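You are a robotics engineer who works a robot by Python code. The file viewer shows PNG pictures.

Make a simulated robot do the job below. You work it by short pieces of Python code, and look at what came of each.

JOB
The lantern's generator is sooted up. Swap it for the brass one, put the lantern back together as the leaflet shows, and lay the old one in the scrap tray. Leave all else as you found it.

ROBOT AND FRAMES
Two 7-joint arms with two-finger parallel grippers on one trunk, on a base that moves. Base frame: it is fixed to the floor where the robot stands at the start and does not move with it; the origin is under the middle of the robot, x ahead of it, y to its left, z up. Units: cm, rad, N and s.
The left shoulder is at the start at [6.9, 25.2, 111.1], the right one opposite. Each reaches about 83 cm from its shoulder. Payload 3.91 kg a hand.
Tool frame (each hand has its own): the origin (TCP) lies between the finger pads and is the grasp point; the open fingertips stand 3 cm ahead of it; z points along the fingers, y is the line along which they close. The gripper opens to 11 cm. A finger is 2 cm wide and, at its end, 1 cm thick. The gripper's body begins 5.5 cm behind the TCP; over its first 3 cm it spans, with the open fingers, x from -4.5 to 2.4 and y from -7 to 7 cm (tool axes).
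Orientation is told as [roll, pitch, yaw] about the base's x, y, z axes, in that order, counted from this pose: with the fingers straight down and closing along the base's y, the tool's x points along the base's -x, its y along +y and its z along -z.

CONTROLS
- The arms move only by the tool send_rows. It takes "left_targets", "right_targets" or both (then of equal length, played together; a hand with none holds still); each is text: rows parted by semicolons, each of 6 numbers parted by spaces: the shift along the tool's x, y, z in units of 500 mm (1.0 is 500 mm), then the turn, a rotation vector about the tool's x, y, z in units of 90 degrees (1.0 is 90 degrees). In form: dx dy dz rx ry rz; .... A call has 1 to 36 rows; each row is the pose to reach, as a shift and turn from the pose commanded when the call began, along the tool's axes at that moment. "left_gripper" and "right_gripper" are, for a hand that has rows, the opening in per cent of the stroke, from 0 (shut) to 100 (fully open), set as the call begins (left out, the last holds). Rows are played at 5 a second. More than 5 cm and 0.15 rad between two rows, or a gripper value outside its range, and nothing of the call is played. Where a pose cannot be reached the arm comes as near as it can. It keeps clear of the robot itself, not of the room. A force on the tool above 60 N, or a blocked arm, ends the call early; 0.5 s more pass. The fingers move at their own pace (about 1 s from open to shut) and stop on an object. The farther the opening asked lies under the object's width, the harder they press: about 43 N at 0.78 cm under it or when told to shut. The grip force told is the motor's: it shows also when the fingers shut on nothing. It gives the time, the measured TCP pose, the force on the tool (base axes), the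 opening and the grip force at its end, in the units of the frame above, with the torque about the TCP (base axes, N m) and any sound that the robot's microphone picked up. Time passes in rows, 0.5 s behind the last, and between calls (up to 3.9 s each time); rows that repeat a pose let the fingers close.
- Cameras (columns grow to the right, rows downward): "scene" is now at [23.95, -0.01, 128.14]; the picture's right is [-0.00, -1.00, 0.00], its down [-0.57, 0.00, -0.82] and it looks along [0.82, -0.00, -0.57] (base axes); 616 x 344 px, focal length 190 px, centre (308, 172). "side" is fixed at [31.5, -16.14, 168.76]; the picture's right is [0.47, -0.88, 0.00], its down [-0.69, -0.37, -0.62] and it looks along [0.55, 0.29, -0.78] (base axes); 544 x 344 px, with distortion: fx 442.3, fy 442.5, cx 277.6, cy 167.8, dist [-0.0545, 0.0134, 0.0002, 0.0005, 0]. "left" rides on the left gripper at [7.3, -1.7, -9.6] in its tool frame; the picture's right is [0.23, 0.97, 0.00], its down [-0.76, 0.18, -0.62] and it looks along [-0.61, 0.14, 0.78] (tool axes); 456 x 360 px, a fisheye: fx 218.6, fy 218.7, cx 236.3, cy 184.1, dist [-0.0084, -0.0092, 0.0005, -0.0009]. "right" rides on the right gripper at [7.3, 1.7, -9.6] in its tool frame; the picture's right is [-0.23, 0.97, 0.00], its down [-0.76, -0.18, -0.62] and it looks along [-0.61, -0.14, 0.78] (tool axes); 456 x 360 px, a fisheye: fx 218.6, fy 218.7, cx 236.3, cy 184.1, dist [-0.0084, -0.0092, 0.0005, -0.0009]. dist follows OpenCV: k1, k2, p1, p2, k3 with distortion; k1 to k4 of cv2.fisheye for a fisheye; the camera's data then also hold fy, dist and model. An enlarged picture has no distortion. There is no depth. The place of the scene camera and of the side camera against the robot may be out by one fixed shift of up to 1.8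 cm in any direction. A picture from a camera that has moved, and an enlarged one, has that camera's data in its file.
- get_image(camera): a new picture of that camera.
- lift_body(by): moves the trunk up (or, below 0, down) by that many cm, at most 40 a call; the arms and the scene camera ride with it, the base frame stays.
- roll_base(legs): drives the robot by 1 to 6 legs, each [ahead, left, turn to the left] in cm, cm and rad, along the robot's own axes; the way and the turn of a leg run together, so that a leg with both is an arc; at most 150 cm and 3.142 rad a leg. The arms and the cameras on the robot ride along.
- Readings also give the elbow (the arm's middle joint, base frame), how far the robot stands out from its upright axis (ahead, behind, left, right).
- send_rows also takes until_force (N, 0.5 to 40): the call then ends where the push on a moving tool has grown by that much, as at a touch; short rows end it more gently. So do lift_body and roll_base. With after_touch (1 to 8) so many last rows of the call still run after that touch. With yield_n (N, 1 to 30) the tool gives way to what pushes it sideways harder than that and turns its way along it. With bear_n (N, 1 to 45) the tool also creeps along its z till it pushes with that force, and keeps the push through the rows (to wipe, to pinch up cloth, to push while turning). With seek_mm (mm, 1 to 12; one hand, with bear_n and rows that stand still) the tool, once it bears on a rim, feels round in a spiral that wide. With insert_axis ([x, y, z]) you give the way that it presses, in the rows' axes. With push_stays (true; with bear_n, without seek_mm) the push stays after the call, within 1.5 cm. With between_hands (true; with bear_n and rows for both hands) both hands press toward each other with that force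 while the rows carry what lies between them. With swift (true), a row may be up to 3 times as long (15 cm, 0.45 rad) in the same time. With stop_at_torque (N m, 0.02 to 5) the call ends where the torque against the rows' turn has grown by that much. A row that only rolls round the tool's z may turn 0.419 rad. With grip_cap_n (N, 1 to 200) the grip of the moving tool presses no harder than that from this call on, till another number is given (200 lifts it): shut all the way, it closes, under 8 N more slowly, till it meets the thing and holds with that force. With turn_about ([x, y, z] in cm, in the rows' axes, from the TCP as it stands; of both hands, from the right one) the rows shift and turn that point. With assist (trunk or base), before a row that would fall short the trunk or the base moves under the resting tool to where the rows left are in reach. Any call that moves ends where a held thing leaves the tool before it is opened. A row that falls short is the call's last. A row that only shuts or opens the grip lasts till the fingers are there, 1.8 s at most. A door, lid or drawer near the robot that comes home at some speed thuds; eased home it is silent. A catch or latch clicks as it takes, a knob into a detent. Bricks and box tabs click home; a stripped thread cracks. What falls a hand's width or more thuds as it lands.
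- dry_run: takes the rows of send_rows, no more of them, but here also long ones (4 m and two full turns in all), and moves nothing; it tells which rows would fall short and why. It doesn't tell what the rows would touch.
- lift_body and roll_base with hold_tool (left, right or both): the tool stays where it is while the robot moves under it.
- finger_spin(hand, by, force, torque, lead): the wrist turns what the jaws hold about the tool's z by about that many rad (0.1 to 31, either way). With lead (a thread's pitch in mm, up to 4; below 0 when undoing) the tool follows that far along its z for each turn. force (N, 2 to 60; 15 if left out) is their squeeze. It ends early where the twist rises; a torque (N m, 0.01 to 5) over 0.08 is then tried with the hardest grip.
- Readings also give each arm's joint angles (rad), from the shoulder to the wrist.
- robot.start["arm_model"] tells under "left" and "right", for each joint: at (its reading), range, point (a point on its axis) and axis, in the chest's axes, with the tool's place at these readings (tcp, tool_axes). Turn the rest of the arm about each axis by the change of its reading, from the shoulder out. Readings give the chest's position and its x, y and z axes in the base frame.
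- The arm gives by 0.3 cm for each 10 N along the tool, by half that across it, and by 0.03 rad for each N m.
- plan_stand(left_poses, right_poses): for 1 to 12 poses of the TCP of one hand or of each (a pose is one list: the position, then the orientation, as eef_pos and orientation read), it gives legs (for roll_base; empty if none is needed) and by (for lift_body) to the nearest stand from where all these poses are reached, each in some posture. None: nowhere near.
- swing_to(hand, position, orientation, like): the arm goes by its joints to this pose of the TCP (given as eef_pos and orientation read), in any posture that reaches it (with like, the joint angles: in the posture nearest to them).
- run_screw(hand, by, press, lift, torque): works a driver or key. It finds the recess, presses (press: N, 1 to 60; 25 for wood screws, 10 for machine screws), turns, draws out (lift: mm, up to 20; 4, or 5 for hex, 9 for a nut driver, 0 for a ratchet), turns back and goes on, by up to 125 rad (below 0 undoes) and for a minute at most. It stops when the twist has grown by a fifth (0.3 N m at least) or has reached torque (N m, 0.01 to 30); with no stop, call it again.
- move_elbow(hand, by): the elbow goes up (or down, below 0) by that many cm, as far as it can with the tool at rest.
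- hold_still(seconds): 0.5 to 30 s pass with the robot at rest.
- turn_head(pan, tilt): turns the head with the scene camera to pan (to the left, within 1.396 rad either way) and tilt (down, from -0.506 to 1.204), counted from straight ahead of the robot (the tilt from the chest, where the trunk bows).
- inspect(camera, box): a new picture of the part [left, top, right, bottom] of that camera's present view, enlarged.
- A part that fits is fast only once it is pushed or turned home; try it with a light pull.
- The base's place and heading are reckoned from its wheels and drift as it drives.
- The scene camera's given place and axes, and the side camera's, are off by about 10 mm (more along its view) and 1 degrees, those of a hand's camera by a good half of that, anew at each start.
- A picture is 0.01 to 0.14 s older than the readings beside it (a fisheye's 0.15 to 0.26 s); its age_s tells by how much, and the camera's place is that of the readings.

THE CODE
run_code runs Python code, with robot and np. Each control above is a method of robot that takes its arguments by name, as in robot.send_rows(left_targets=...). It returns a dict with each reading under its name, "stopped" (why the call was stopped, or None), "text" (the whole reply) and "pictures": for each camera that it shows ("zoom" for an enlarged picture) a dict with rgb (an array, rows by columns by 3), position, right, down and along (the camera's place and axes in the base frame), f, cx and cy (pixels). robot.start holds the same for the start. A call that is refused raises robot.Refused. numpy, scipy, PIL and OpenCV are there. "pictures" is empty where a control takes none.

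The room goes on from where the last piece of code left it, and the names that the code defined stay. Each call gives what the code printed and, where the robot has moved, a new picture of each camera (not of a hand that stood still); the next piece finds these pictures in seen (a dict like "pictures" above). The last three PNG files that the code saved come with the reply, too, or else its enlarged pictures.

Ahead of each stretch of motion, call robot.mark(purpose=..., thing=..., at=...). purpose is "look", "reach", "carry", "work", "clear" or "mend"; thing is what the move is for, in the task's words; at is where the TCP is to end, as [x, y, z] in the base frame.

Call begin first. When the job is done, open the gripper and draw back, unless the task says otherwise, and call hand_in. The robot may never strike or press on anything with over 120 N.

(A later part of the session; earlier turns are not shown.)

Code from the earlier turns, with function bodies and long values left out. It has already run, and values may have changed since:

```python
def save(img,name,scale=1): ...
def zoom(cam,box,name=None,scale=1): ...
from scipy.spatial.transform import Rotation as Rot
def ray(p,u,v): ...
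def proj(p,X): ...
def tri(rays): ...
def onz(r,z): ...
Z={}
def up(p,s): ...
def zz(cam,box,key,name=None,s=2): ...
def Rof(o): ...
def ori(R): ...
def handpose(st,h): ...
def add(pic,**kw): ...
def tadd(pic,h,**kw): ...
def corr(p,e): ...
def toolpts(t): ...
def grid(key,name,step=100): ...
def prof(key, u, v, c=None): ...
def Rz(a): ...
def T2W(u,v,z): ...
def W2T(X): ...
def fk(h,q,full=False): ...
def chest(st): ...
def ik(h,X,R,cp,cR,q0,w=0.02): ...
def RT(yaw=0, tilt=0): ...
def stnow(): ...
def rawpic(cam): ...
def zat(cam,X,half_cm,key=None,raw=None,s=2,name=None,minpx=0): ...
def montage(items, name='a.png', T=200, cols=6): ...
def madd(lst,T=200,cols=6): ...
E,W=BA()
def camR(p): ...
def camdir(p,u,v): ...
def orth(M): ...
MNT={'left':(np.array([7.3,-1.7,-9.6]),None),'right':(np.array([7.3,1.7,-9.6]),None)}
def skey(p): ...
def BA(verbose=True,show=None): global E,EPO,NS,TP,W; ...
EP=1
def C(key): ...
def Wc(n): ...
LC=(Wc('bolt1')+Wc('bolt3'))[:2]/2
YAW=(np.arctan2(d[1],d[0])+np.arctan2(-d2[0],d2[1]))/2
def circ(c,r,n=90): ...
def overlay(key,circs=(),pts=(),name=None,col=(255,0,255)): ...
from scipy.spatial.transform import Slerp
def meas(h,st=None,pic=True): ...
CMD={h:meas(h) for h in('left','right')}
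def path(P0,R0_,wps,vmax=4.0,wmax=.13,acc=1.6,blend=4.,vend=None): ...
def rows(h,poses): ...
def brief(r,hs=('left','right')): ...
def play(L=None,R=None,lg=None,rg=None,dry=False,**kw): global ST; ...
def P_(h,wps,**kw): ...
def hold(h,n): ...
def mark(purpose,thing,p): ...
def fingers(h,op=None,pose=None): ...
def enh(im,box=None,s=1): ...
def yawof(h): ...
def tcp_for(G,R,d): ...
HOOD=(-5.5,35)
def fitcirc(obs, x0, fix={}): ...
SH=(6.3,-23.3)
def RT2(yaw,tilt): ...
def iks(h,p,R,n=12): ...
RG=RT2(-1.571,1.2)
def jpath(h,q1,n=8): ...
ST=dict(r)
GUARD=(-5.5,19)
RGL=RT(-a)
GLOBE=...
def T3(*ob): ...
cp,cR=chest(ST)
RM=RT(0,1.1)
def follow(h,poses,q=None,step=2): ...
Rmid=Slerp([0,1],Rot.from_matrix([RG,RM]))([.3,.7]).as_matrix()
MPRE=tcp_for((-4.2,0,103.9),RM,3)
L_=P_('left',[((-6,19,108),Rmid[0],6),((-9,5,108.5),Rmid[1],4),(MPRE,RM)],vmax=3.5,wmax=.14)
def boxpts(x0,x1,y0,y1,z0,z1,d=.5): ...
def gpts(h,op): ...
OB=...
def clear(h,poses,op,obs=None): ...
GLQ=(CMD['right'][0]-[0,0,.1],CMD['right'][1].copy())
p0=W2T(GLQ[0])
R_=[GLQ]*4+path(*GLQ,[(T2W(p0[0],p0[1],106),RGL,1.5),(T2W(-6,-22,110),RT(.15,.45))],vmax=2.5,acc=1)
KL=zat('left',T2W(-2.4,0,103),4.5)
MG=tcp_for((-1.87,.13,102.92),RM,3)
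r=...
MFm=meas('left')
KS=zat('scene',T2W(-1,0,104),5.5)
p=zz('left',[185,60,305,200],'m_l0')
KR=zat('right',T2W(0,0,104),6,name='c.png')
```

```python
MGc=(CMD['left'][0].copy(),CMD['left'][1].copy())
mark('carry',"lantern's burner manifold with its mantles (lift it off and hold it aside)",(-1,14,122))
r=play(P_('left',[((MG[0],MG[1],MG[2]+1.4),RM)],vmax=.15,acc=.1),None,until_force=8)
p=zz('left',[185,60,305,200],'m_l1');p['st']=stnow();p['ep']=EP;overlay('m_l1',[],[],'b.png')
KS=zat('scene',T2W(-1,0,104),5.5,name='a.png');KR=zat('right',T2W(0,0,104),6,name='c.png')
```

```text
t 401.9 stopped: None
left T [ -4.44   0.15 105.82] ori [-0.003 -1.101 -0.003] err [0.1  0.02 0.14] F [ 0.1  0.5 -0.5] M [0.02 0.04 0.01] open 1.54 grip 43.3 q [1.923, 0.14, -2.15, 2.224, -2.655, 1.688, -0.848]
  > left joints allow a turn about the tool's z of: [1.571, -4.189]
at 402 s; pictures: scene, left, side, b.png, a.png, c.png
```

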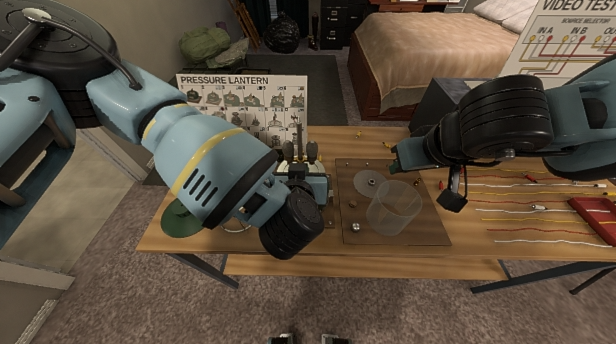

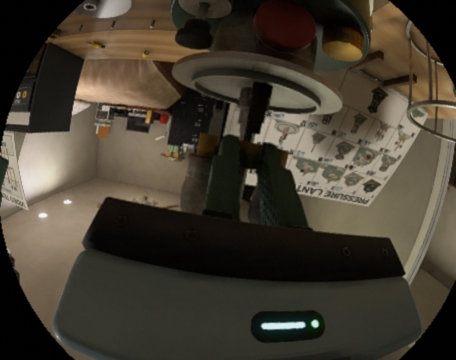

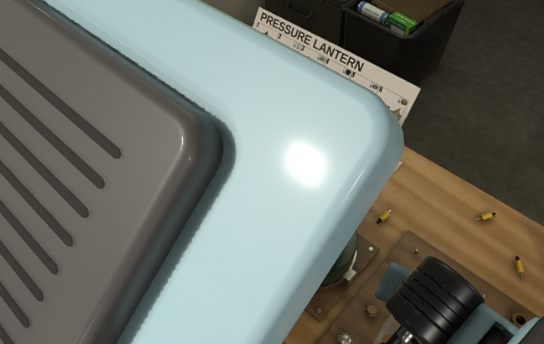

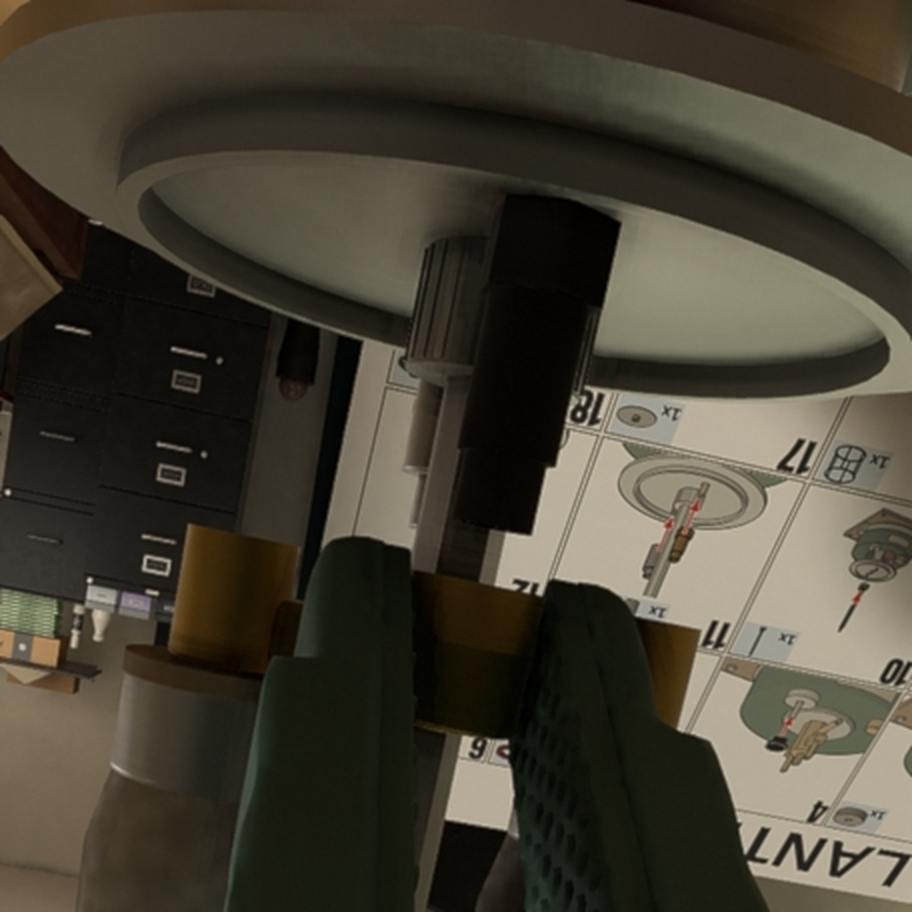

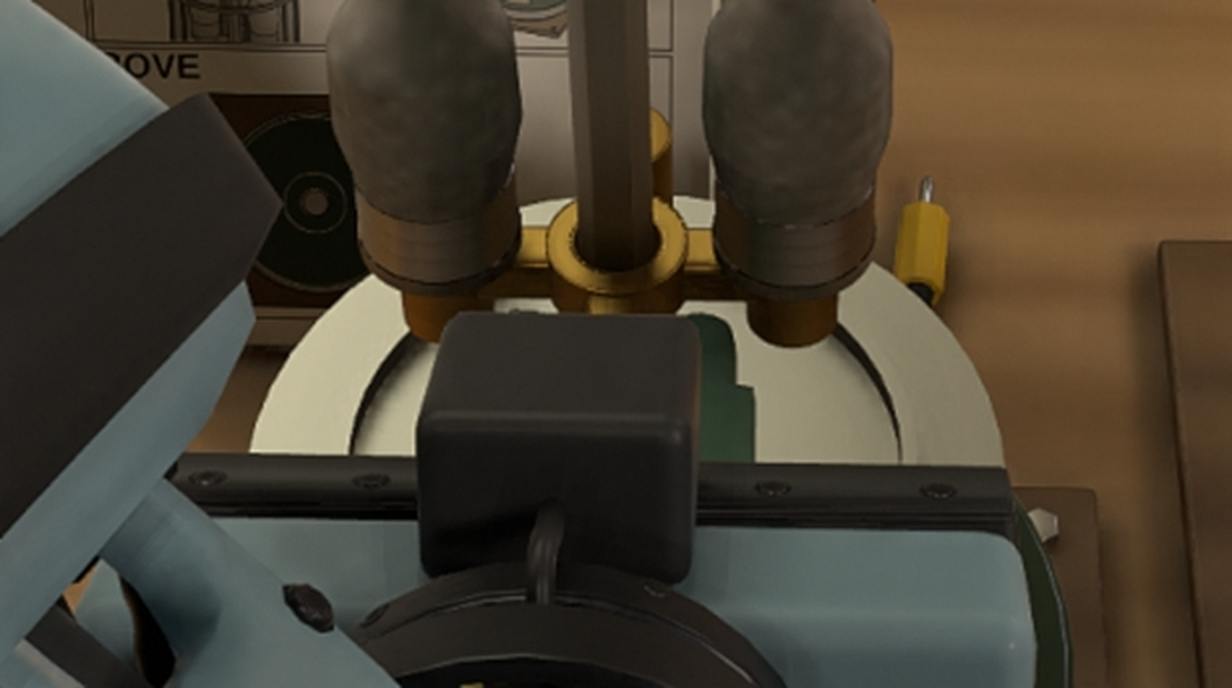

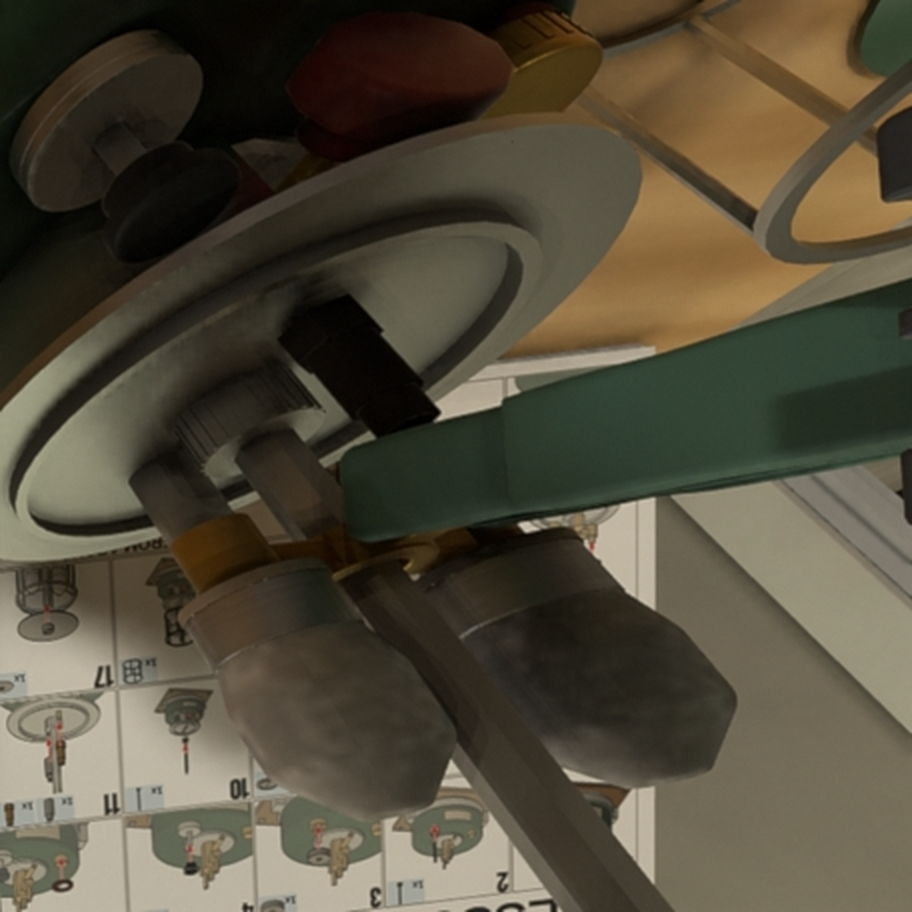

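```python
L_=P_('left',[((MG[0],MG[1],MG[2]+16.2),RM)],vmax=.5,acc=.3);print(len(L_))
d=play(L_,None,dry=True)
if 'every row' in d['text']: r=play(L_,None,until_force=5)
MTOP=meas('left');print(W2T(MTOP[0]))
p=zz('left',[185,60,305,200],'m_l2');p['st']=stnow();p['ep']=EP;overlay('m_l2',[],[],'b.png')
KS=zat('scene',T2W(-1,0,119),5.5,name='a.png');print(KS)
```

```text
31
31 every row is in reach
t 408.5 stopped: None
left T [ -4.52  -0.05 120.4 ] ori [-0.003 -1.101 -0.003] err [ 0.02 -0.18 -0.08] F [ 0.4  0.1 -0.7] M [0.01 0.08 0.  ] open 1.54 grip 43.4 q [2.201, 0.271, -1.855, 2.288, -2.304, 1.644, -1.07]
  > left joints allow a turn about the tool's z of: [2.269, -4.538]
[ -4.487  -0.005 120.475]
z150
at 409 s; pictures: scene, left, side, b.png, a.png
```

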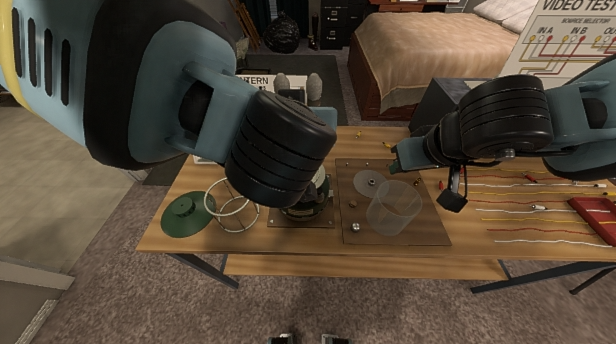

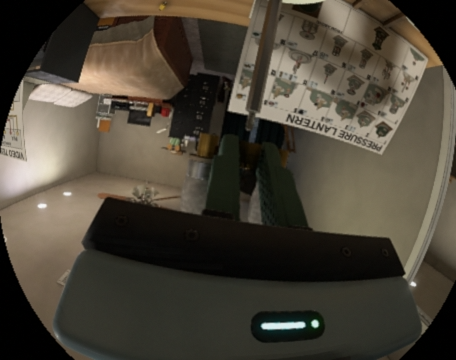

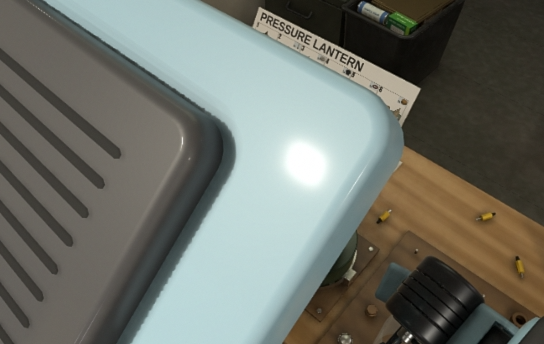

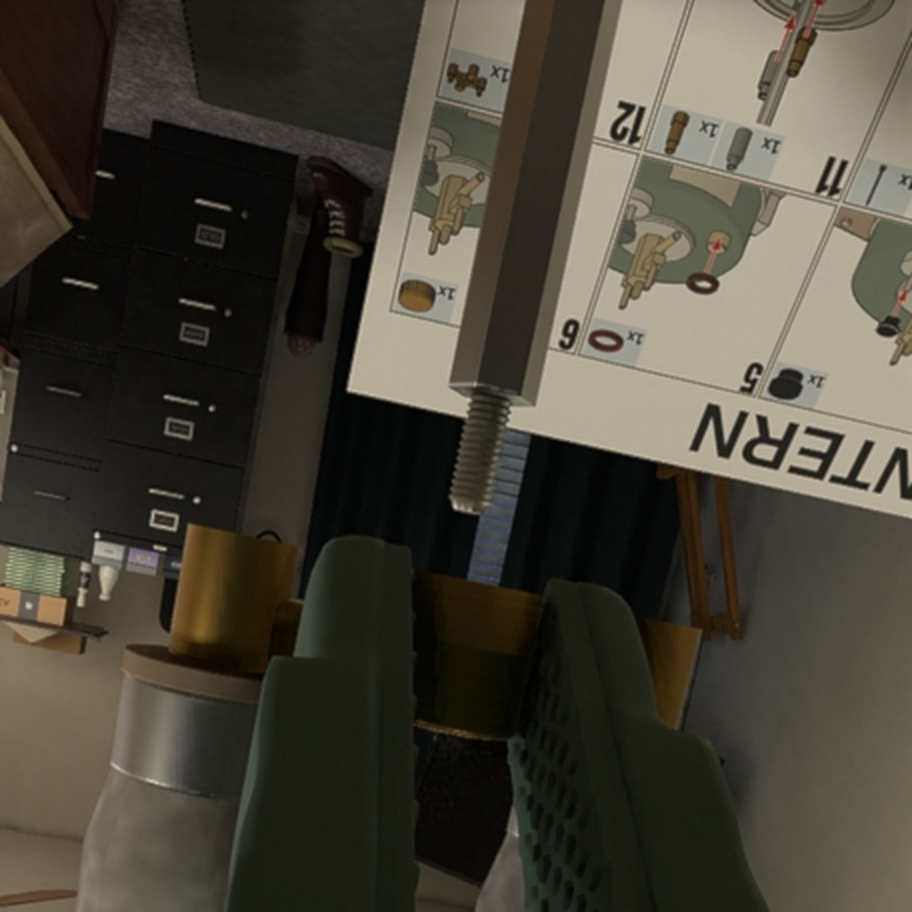

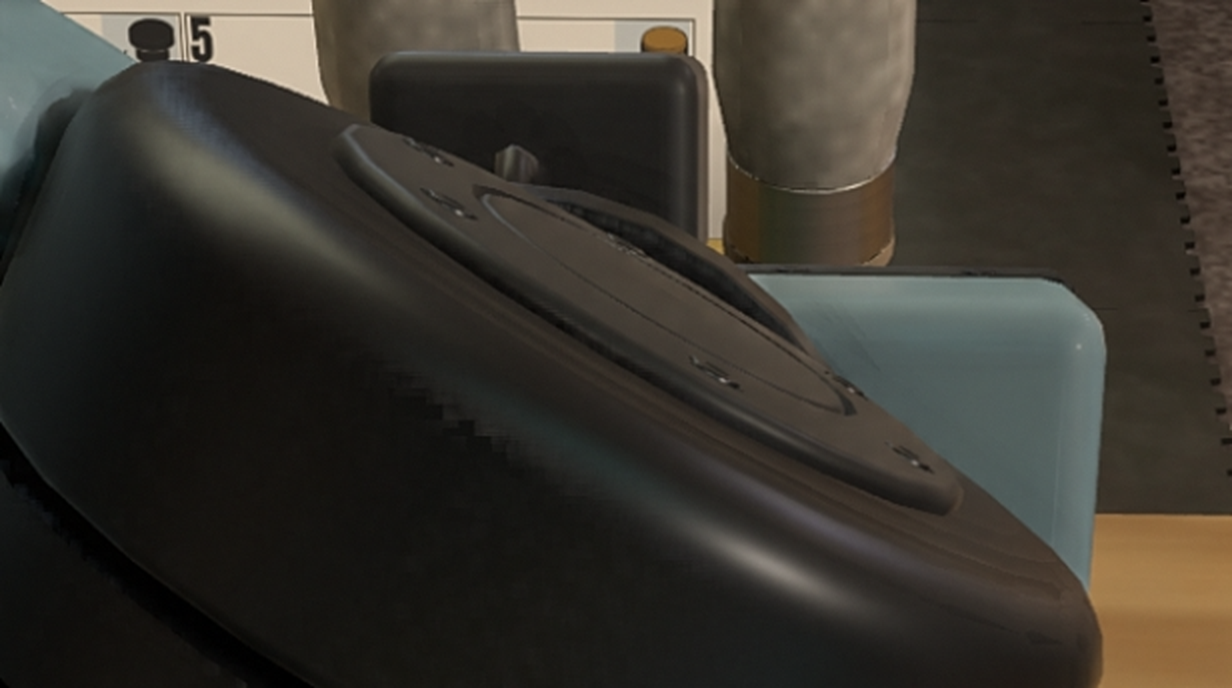

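```python
cp,cR=chest(ST)
RHOLD=RT(-.6,1.1);HT=(4,15,109)
LH=P_('left',[(tcp_for((1,8,119.8),RT(-.3,1.1),3),RT(-.3,1.1),4),(tcp_for(HT,RHOLD,3),RHOLD)],vmax=2,wmax=.07,acc=.6)
play(LH,None,dry=True);q=follow('left',LH,step=4);clear('left',LH,1.6)
RGN=RT(0,.62)
GTIP=np.array([-2.05,0,101.35])
R_=P_('right',[((-8,-8,110),RGN,4),(tcp_for(GTIP+[-1.8,0,2.5],RGN,3),RGN)],vmax=2.5,acc=1)
OB2={k:v for k,v in OB.items() if k not in('mL','mR')};OB2['air']=(2.4,0,.7,99,103.3);OB2['gen']=(-2.4,0,.7,99,103.3)
clear('right',R_,2.6,OB2);q=follow('right',R_,step=4)
```

```text
15 every row is in reach
[ -4.4   0.5 120.5] cam [-16.  -1. 118.] wr [-21.   1. 129.] elb [-17.  28. 143.] [ 2.3   0.26 -1.94  2.3  -2.27  1.55 -1.01] 0.0
[ -2.4   6.4 120.9] cam [-14.   7. 119.] wr [-19.  10. 129.] elb [-18.  41. 133.] [ 2.01  0.69 -1.72  2.41 -2.5   1.42 -1.49] 0.0
[ -0.3  11.7 117.1] cam [-12.  15. 115.] wr [-16.  18. 126.] elb [-24.  48. 122.] [ 1.51  0.98 -1.35  2.39 -2.57  1.12 -1.98] 0.0
[  1.5  15.7 111.4] cam [ -9.  21. 109.] wr [-13.  25. 120.] elb [-30.  51. 119.] [ 1.21  1.13 -1.19  2.27 -2.5   0.74 -2.31] 0.0
[  1.8  16.5 110.4] cam [ -9.  22. 108.] wr [-12.  26. 119.] elb [-30.  51. 119.] [ 1.21  1.15 -1.23  2.24 -2.48  0.65 -2.36] 0.0
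{'F-rod': 1.5}
{'F-rod': 2.7, 'F-plate': 3.1, 'F-gen': 1.3}
[ -6.1 -21.3 110. ] cam [-17. -21. 115.] wr [-14. -23. 127.] elb [-21. -53. 129.] [ 1.87  0.89 -1.7   2.33 -1.95  1.39 -1.79] 0.0
[ -7.3 -12.8 110. ] cam [-19. -12. 114.] wr [-17. -13. 126.] elb [-16. -43. 133.] [ 2.    0.54 -1.84  2.32 -2.03  1.42 -1.34] 0.0
[ -6.8  -4.  108.2] cam [-18.  -2. 112.] wr [-18.  -4. 124.] elb [-13. -32. 135.] [ 2.02  0.2  -1.91  2.13 -2.04  1.41 -1.12] 0.0
[ -5.6  -0.  106.3] cam [-17.   2. 110.] wr [-17.  -0. 122.] elb [-12. -28. 133.] [ 1.96  0.08 -1.91  1.98 -2.06  1.41 -1.13] 0.0
at 409 s; pictures: scene, side
```

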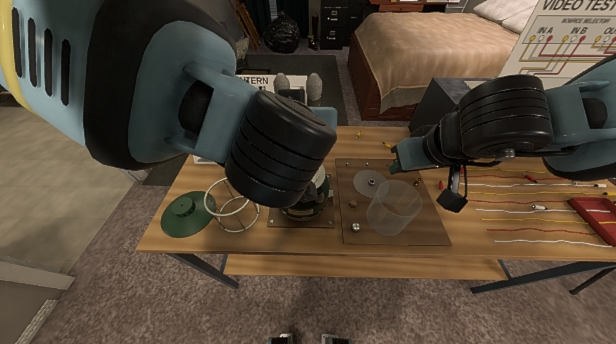

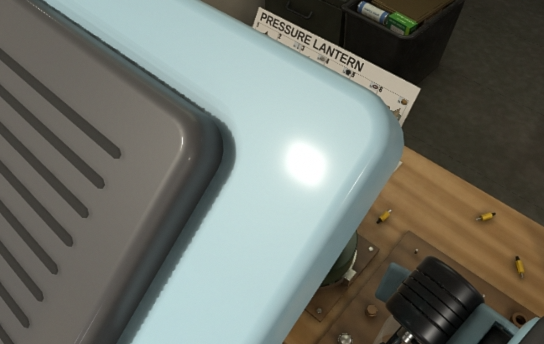

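```python
mark('reach',"sooted generator",tcp_for(GTIP,RGN,3))
r=play(LH,hold('right',8)+R_,rg=22)
GC2=[(-2.38,0,103.2,.43),(-2.38,0,102.42,.56),(-2.38,0,100.6,.7)]
KS=zat('scene',T2W(-2.4,0,102),4);overlay(KS,GC2,fingers('right'),'a.png');print(KS)
KR=zat('right',T2W(-2.4,0,102),3.5);overlay(KR,GC2,fingers('right'),'b.png');print(KR)
KL=zat('left',T2W(-2.4,0,102),4);overlay(KL,GC2,fingers('right'),'c.png');print(KL)
print(W2T(meas('right')[0]))
```

```text
t 413.0 stopped: None
left T [  1.85  16.48 110.49] ori [ 0.005 -1.099 -0.601] err [ 0.06 -0.03  0.13] F [-0.3  1.2 -0.4] M [0.05 0.04 0.  ] open 1.54 grip 43.3 q [1.817, 1.143, -1.93, 2.232, -2.705, 0.52, -1.958]
right T [ -5.76  -0.15 106.45] ori [ 0.    -0.622  0.006] err [-0.16 -0.15  0.16] F [ 0.4  0.6 -0.1] M [ 0.    0.   -0.01] open 2.44 grip 0.1 q [1.826, 0.126, -1.798, 1.997, -2.143, 1.534, -1.204]
  > left joints allow a turn about the tool's z of: [1.222, -6.283]
  > right joints allow a turn about the tool's z of: [4.712, -2.094]
z151
z152
z153
[ -5.756  -0.044 106.472]
at 413 s; pictures: scene, right, left, side, a.png, b.png, c.png
```

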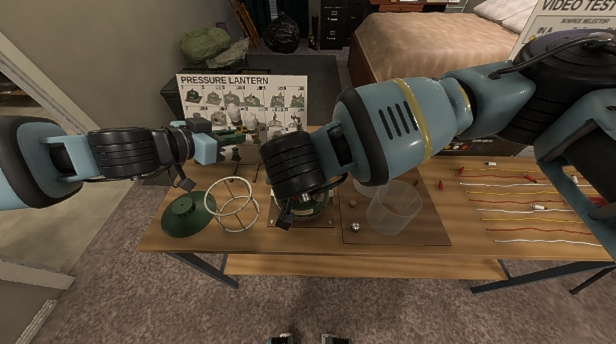

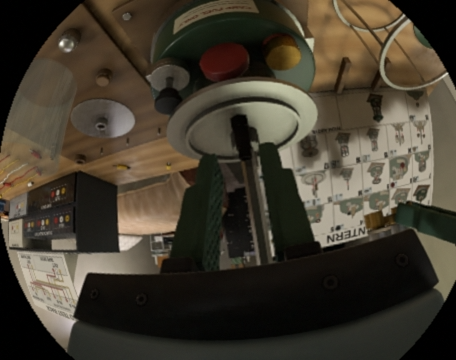

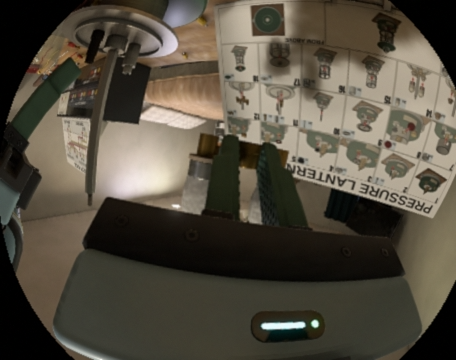

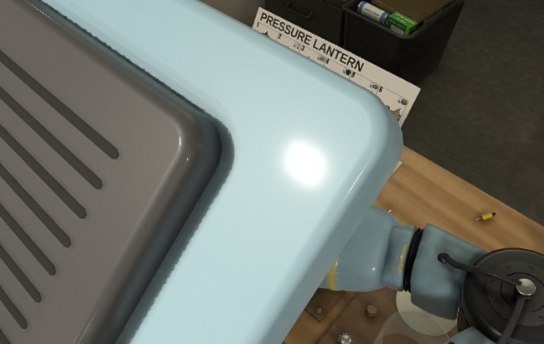

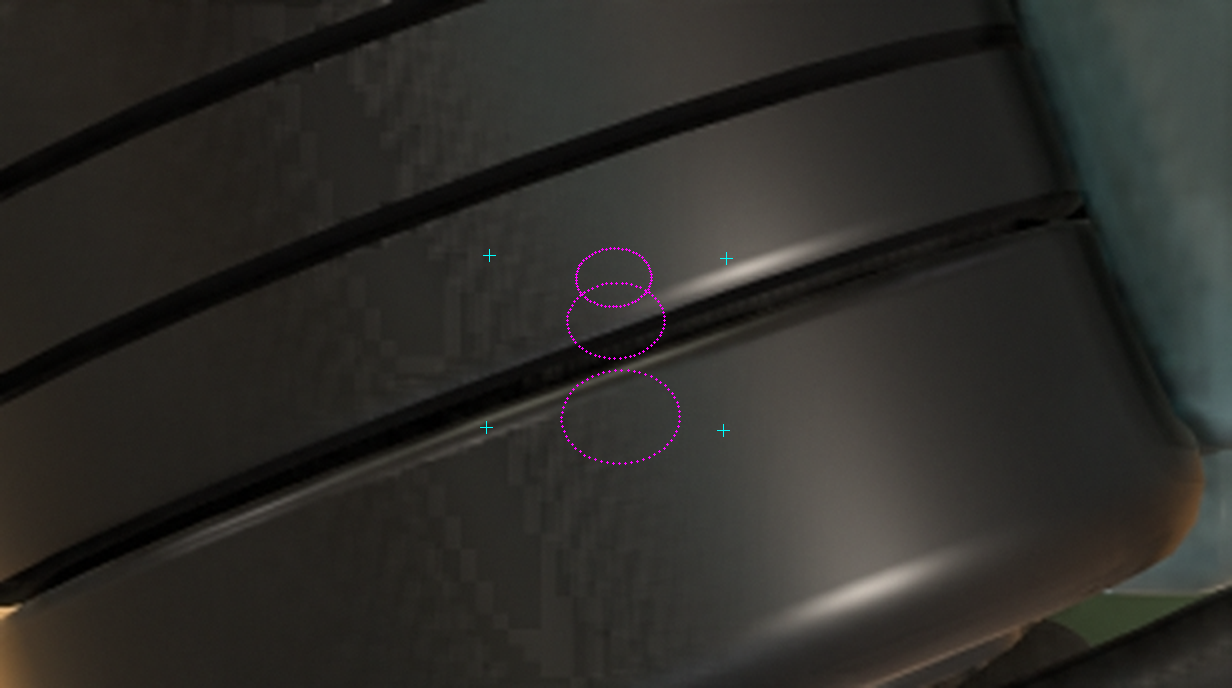

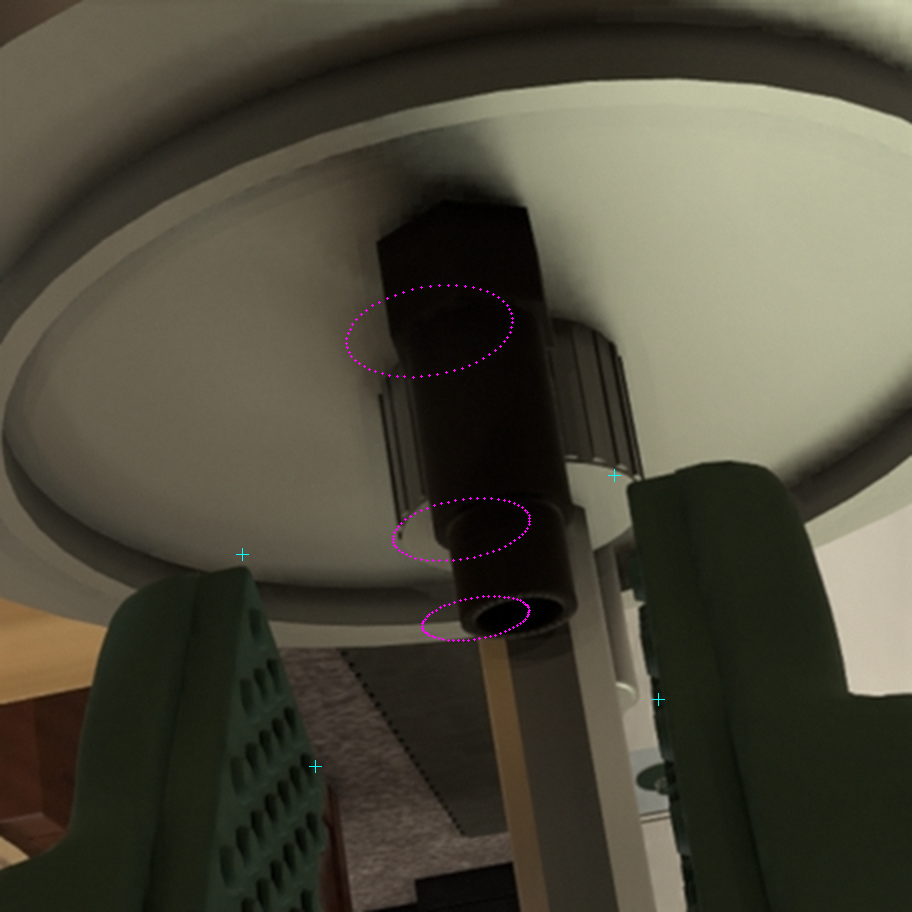

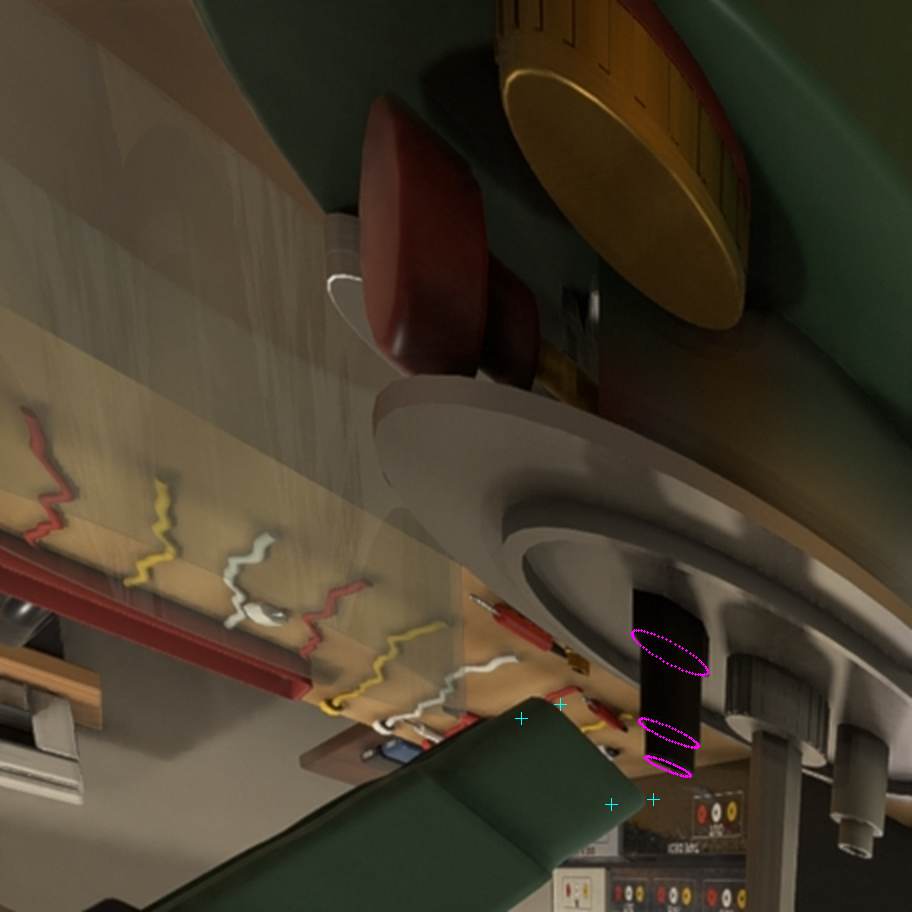

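```python
def toolray(key,u,v):
    h=Z[key]['cam'];d=camdir(Z[key],u,v);e=E[h];P,R=MNT[h]
    return P+R@e[:3],R@Rot.from_rotvec(e[3:]).as_matrix()@d
o,d=toolray('z152',519,614);Rr=Rz(-YAW)@RGN;o=Rr@o;d=Rr@d
X=o+d*((-2.38+5.76)-o[0])/d[0];print('gen top rel TCP',X)
GT=GTIP+[.15,.28,-.15];GP=tcp_for(GT,RGN,3)
r=play(None,P_('right',[(tcp_for(GT+[-.9,0,1.3],RGN,3),RGN,.5),(GP,RGN)],vmax=.5,acc=.3),until_force=4)
KR=zat('right',T2W(-2.4,0,102),3.5);overlay(KR,GC2,fingers('right'),'b.png');print(KR)
p=zz('left',[68,15,122,80],'l_g1');p['st']=stnow();p['ep']=EP;overlay('l_g1',GC2,fingers('right'),'c.png')
```

```text
gen top rel TCP [ 3.38   0.269 -3.281]
t 414.9 stopped: None
right T [ -3.83   0.22 103.66] ori [ 0.    -0.622  0.006] err [-0.19 -0.06  0.02] F [ 0.4  0.2 -0.3] M [-0.04  0.    0.01] open 2.44 grip 0.1 q [1.782, 0.115, -1.845, 1.92, -2.197, 1.477, -1.232]
  > right joints allow a turn about the tool's z of: [4.887, -2.094]
z154
at 415 s; pictures: scene, right, side, b.png, c.png
```

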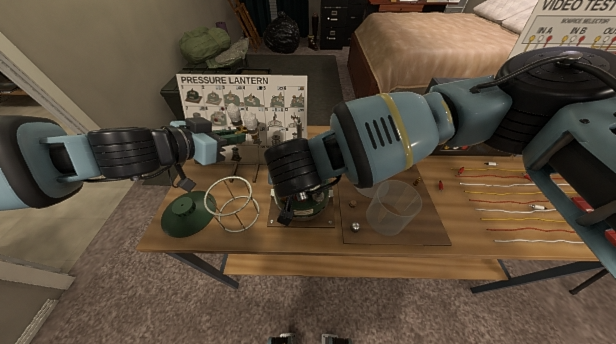

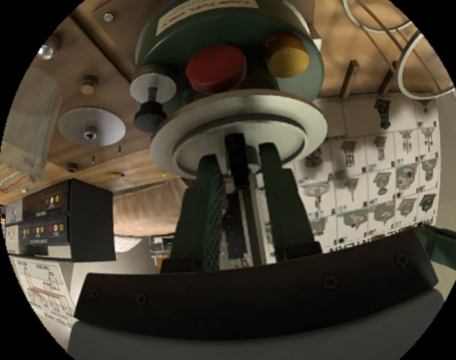

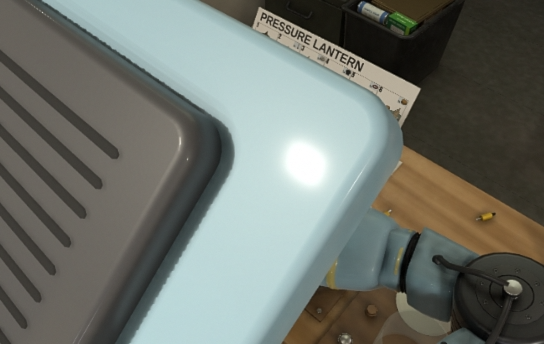

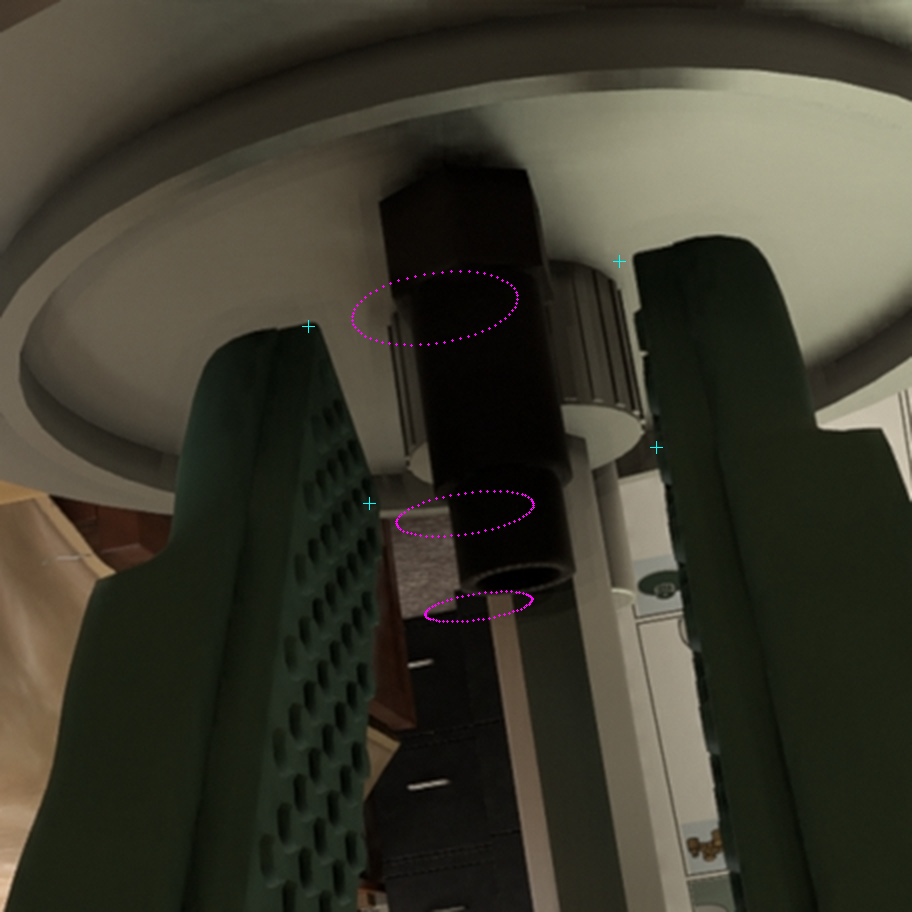

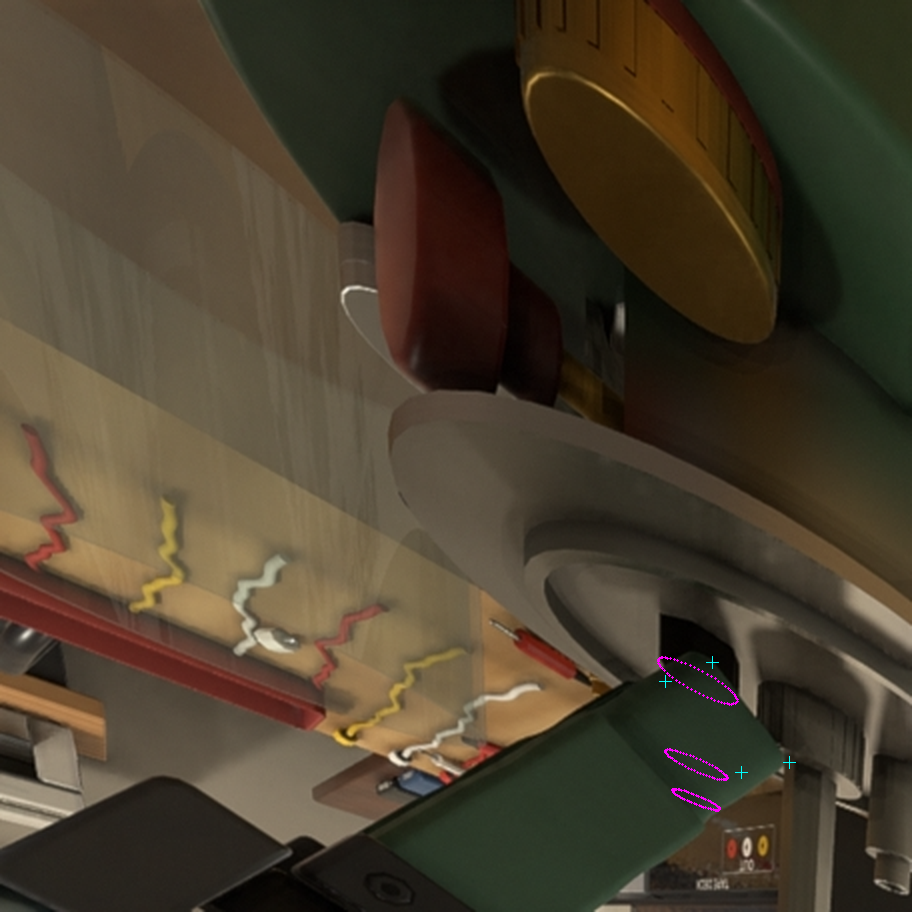

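```python
r=play(None,hold('right',4),rg=0,grip_cap_n=30)
GPc=(CMD['right'][0].copy(),CMD['right'][1].copy());GPm=meas('right');print(W2T(GPm[0]))
def zb(cam,box,key,name=None):
    p=zz(cam,box,key,name);p['st']=stnow();p['ep']=EP;return p
GB=[205,110,275,200]
zb('right',GB,'g_old0','a.png')
OLD=(6,-33)
mark('carry',"sooted generator (take it out, stand it on the board)",tcp_for((OLD[0]+.35,OLD[1],88.2),RGN,3))
r=play(None,P_('right',[((GP[0],GP[1],GP[2]+2.2),RGN)],vmax=.2,acc=.1),until_force=10)
zb('right',GB,'g_old1','b.png');zb('left',[68,15,122,80],'l_g2','c.png');
```

```text
t 416.5 stopped: None
right T [ -3.82   0.21 103.66] ori [-0.001 -0.623  0.007] err [-0.18 -0.07  0.02] F [ 0.1 -0.2  1. ] M [-0.01 -0.03 -0.05] open 1.07 grip 25.4 q [1.782, 0.115, -1.845, 1.92, -2.197, 1.475, -1.234]
  > right joints allow a turn about the tool's z of: [4.887, -2.094]
[ -3.78    0.296 103.682]
t 419.3 stopped: None
right T [ -3.8    0.24 105.8 ] ori [-0.002 -0.62   0.007] err [-0.15 -0.04 -0.04] F [-0.7  0.2 -0.4] M [-0.03  0.02  0.03] open 1.07 grip 25.7 q [1.817, 0.124, -1.808, 1.929, -2.152, 1.494, -1.253]
  > right joints allow a turn about the tool's z of: [4.887, -1.92]
at 419 s; pictures: scene, right, side, a.png, b.png, c.png
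```

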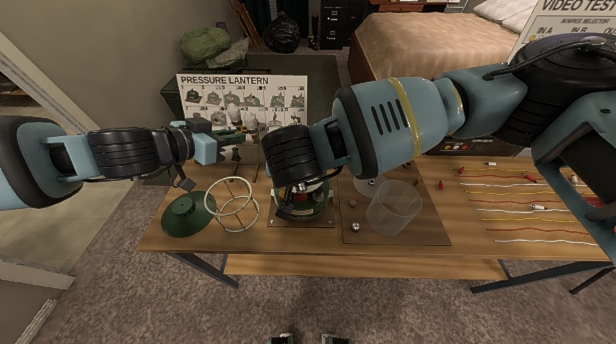

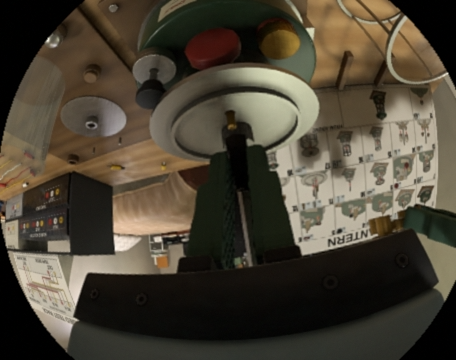

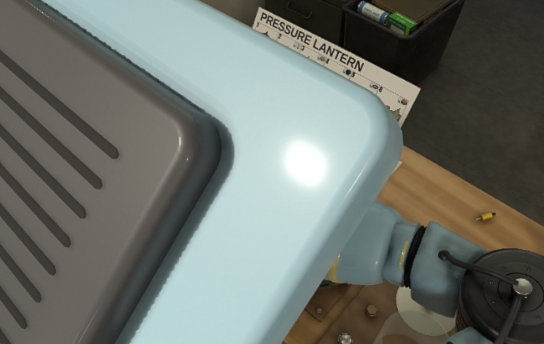

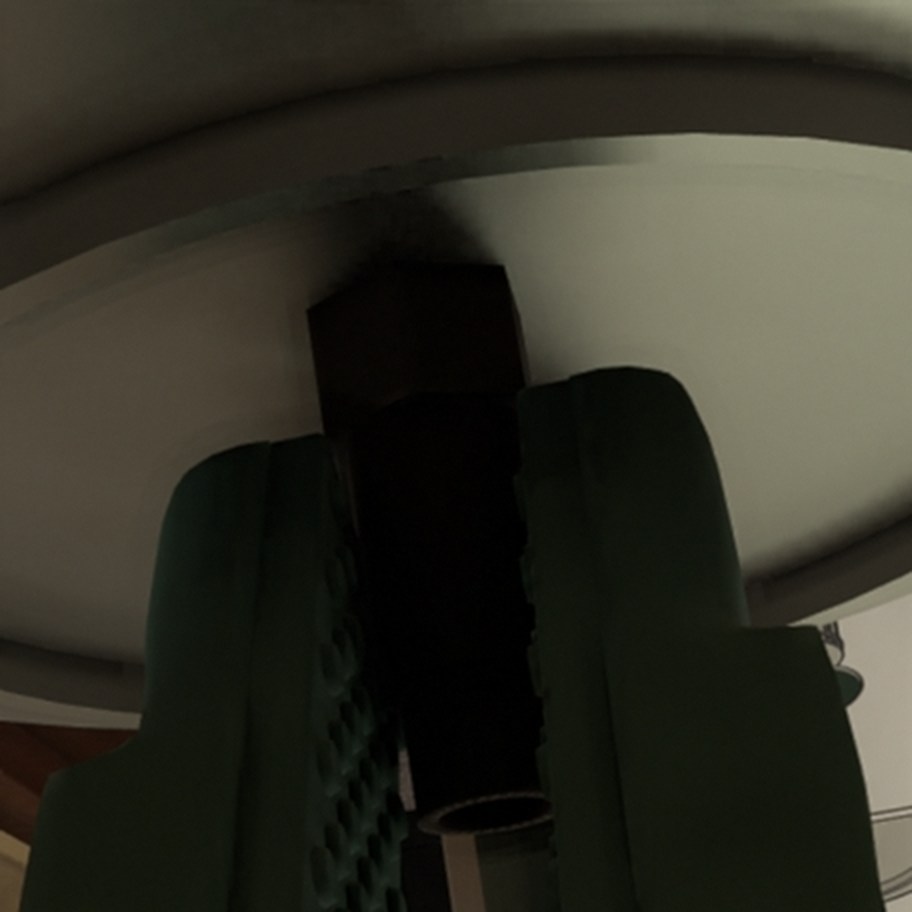

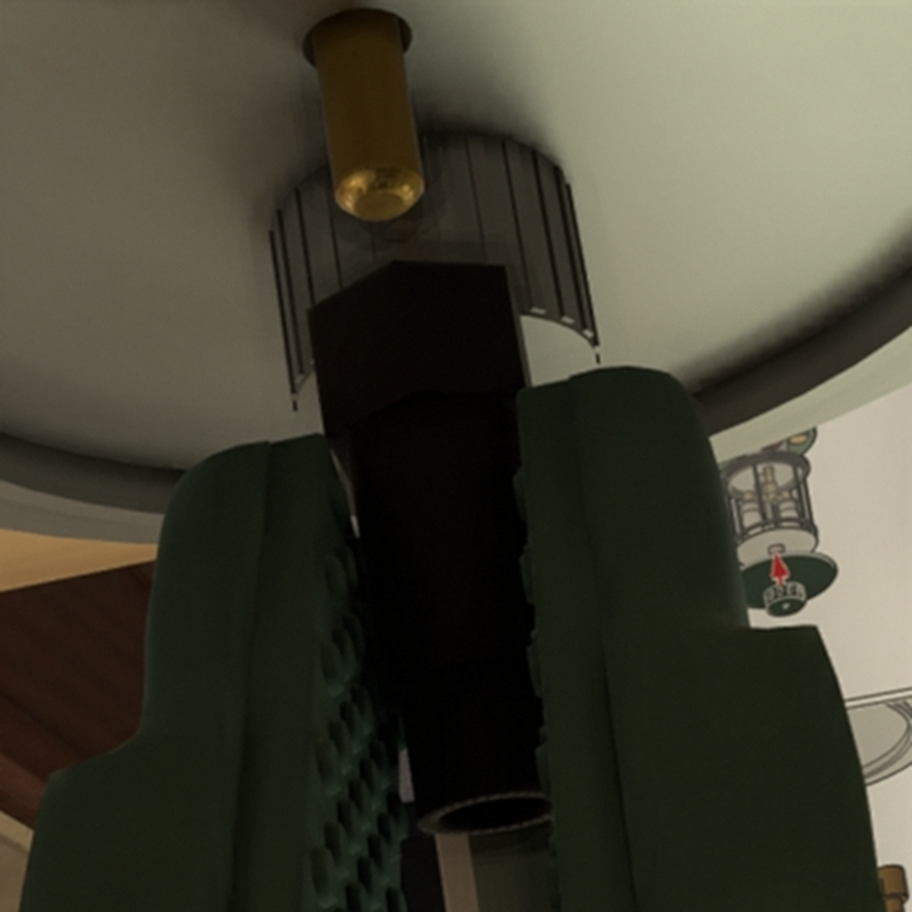

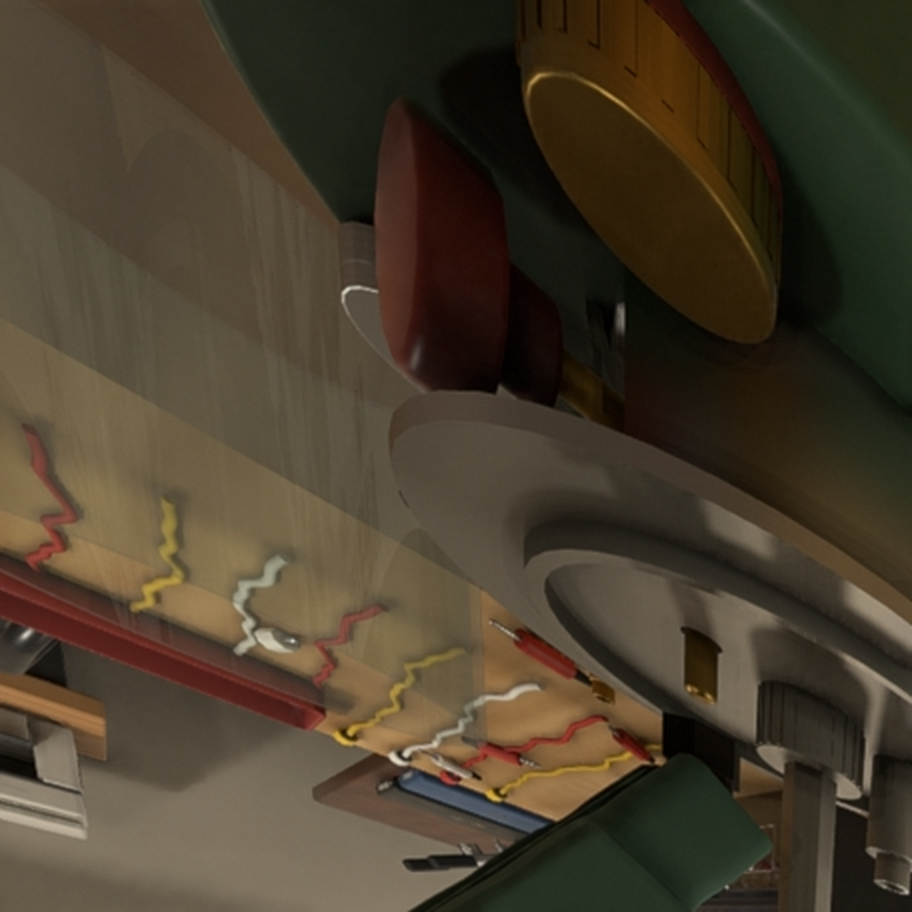

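```python
OLD=(0.3,-40.0);RB=RT(.15,.62)
# generator foot centre relative to the commanded TCP, in tool axes
FOOT=RGN.T@(T2W(-2.38+.15,.28,99.7)-GPc[0]);print(FOOT)
def tcp_foot(p,R): return tuple(W2T(T2W(*p)-R@FOOT))
mark('carry',"sooted generator (stand it on the board)",tcp_foot((*OLD,86.5),RB))
R_=P_('right',[(tcp_foot((-4,-3,105),RGN),RGN,2),(tcp_foot((-1,-36,104),RB),RB,6),(tcp_foot((*OLD,95),RB),RB,3),(tcp_foot((*OLD,87.5),RB),RB)],vmax=3.5,acc=1.2)
OB2.pop('gen');OB2['new']=(6.05,-38.4,.8,86,90.3);OB2['plug']=(5.6,-47.4,2.5,86,87.5)
clear('right',R_,1.1,OB2);d=play(None,R_,dry=True)
if 'every row' in d['text']:
    r=play(None,R_)
    r=play(None,P_('right',[(tcp_foot((*OLD,86.0),RB),RB)],vmax=.2,acc=.1),until_force=3)
print(np.array(tcp_foot((*OLD,86.5),RB)))
zb('right',GB,'g_old2','a.png')
k=zat('scene',T2W(3,-39,88),6,name='b.png')
```

```text
[ 1.14  -0.     4.029]
{'F-rod': 0.8, 'F-plate': 3.1, 'F-table': 1.9, 'F-air': 3.3, 'B-rod': 3.4}
19 every row is in reach
t 423.5 stopped: None
right T [ -1.18 -40.25  91.37] ori [ 0.006 -0.622  0.146] err [-0.09 -0.04 -0.07] F [ 0.1 -0.3 -0.9] M [0.04 0.02 0.02] open 1.07 grip 25.9 q [1.635, 1.258, -2.098, 2.0, -2.529, 0.641, -2.002]
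  > right joints allow a turn about the tool's z of: [5.411, -1.222]
t 425.4 stopped: stopped in row 7 (right hand): the force on the tool changed by as much as was asked; the commanded pose now lies on the row's line, as far along as the tool got
right T [ -1.2  -40.24  90.65] ori [ 0.006 -0.622  0.148] err [-0.1  -0.03  0.71] F [-0.1 -0.  -0.2] M [ 0.04 -0.02  0.02] open 1.07 grip 25.5 q [1.616, 1.25, -2.094, 1.984, -2.548, 0.63, -1.988]
  > right joints allow a turn about the tool's z of: [5.411, -1.222]
  > stopped in row 7 (right hand): the force on the tool changed by as much as was asked; the commanded pose now lies on the row's line, as far along as the tool got
[ -1.097 -40.211  90.442]
at 425 s; pictures: scene, right, side, a.png, b.png
```

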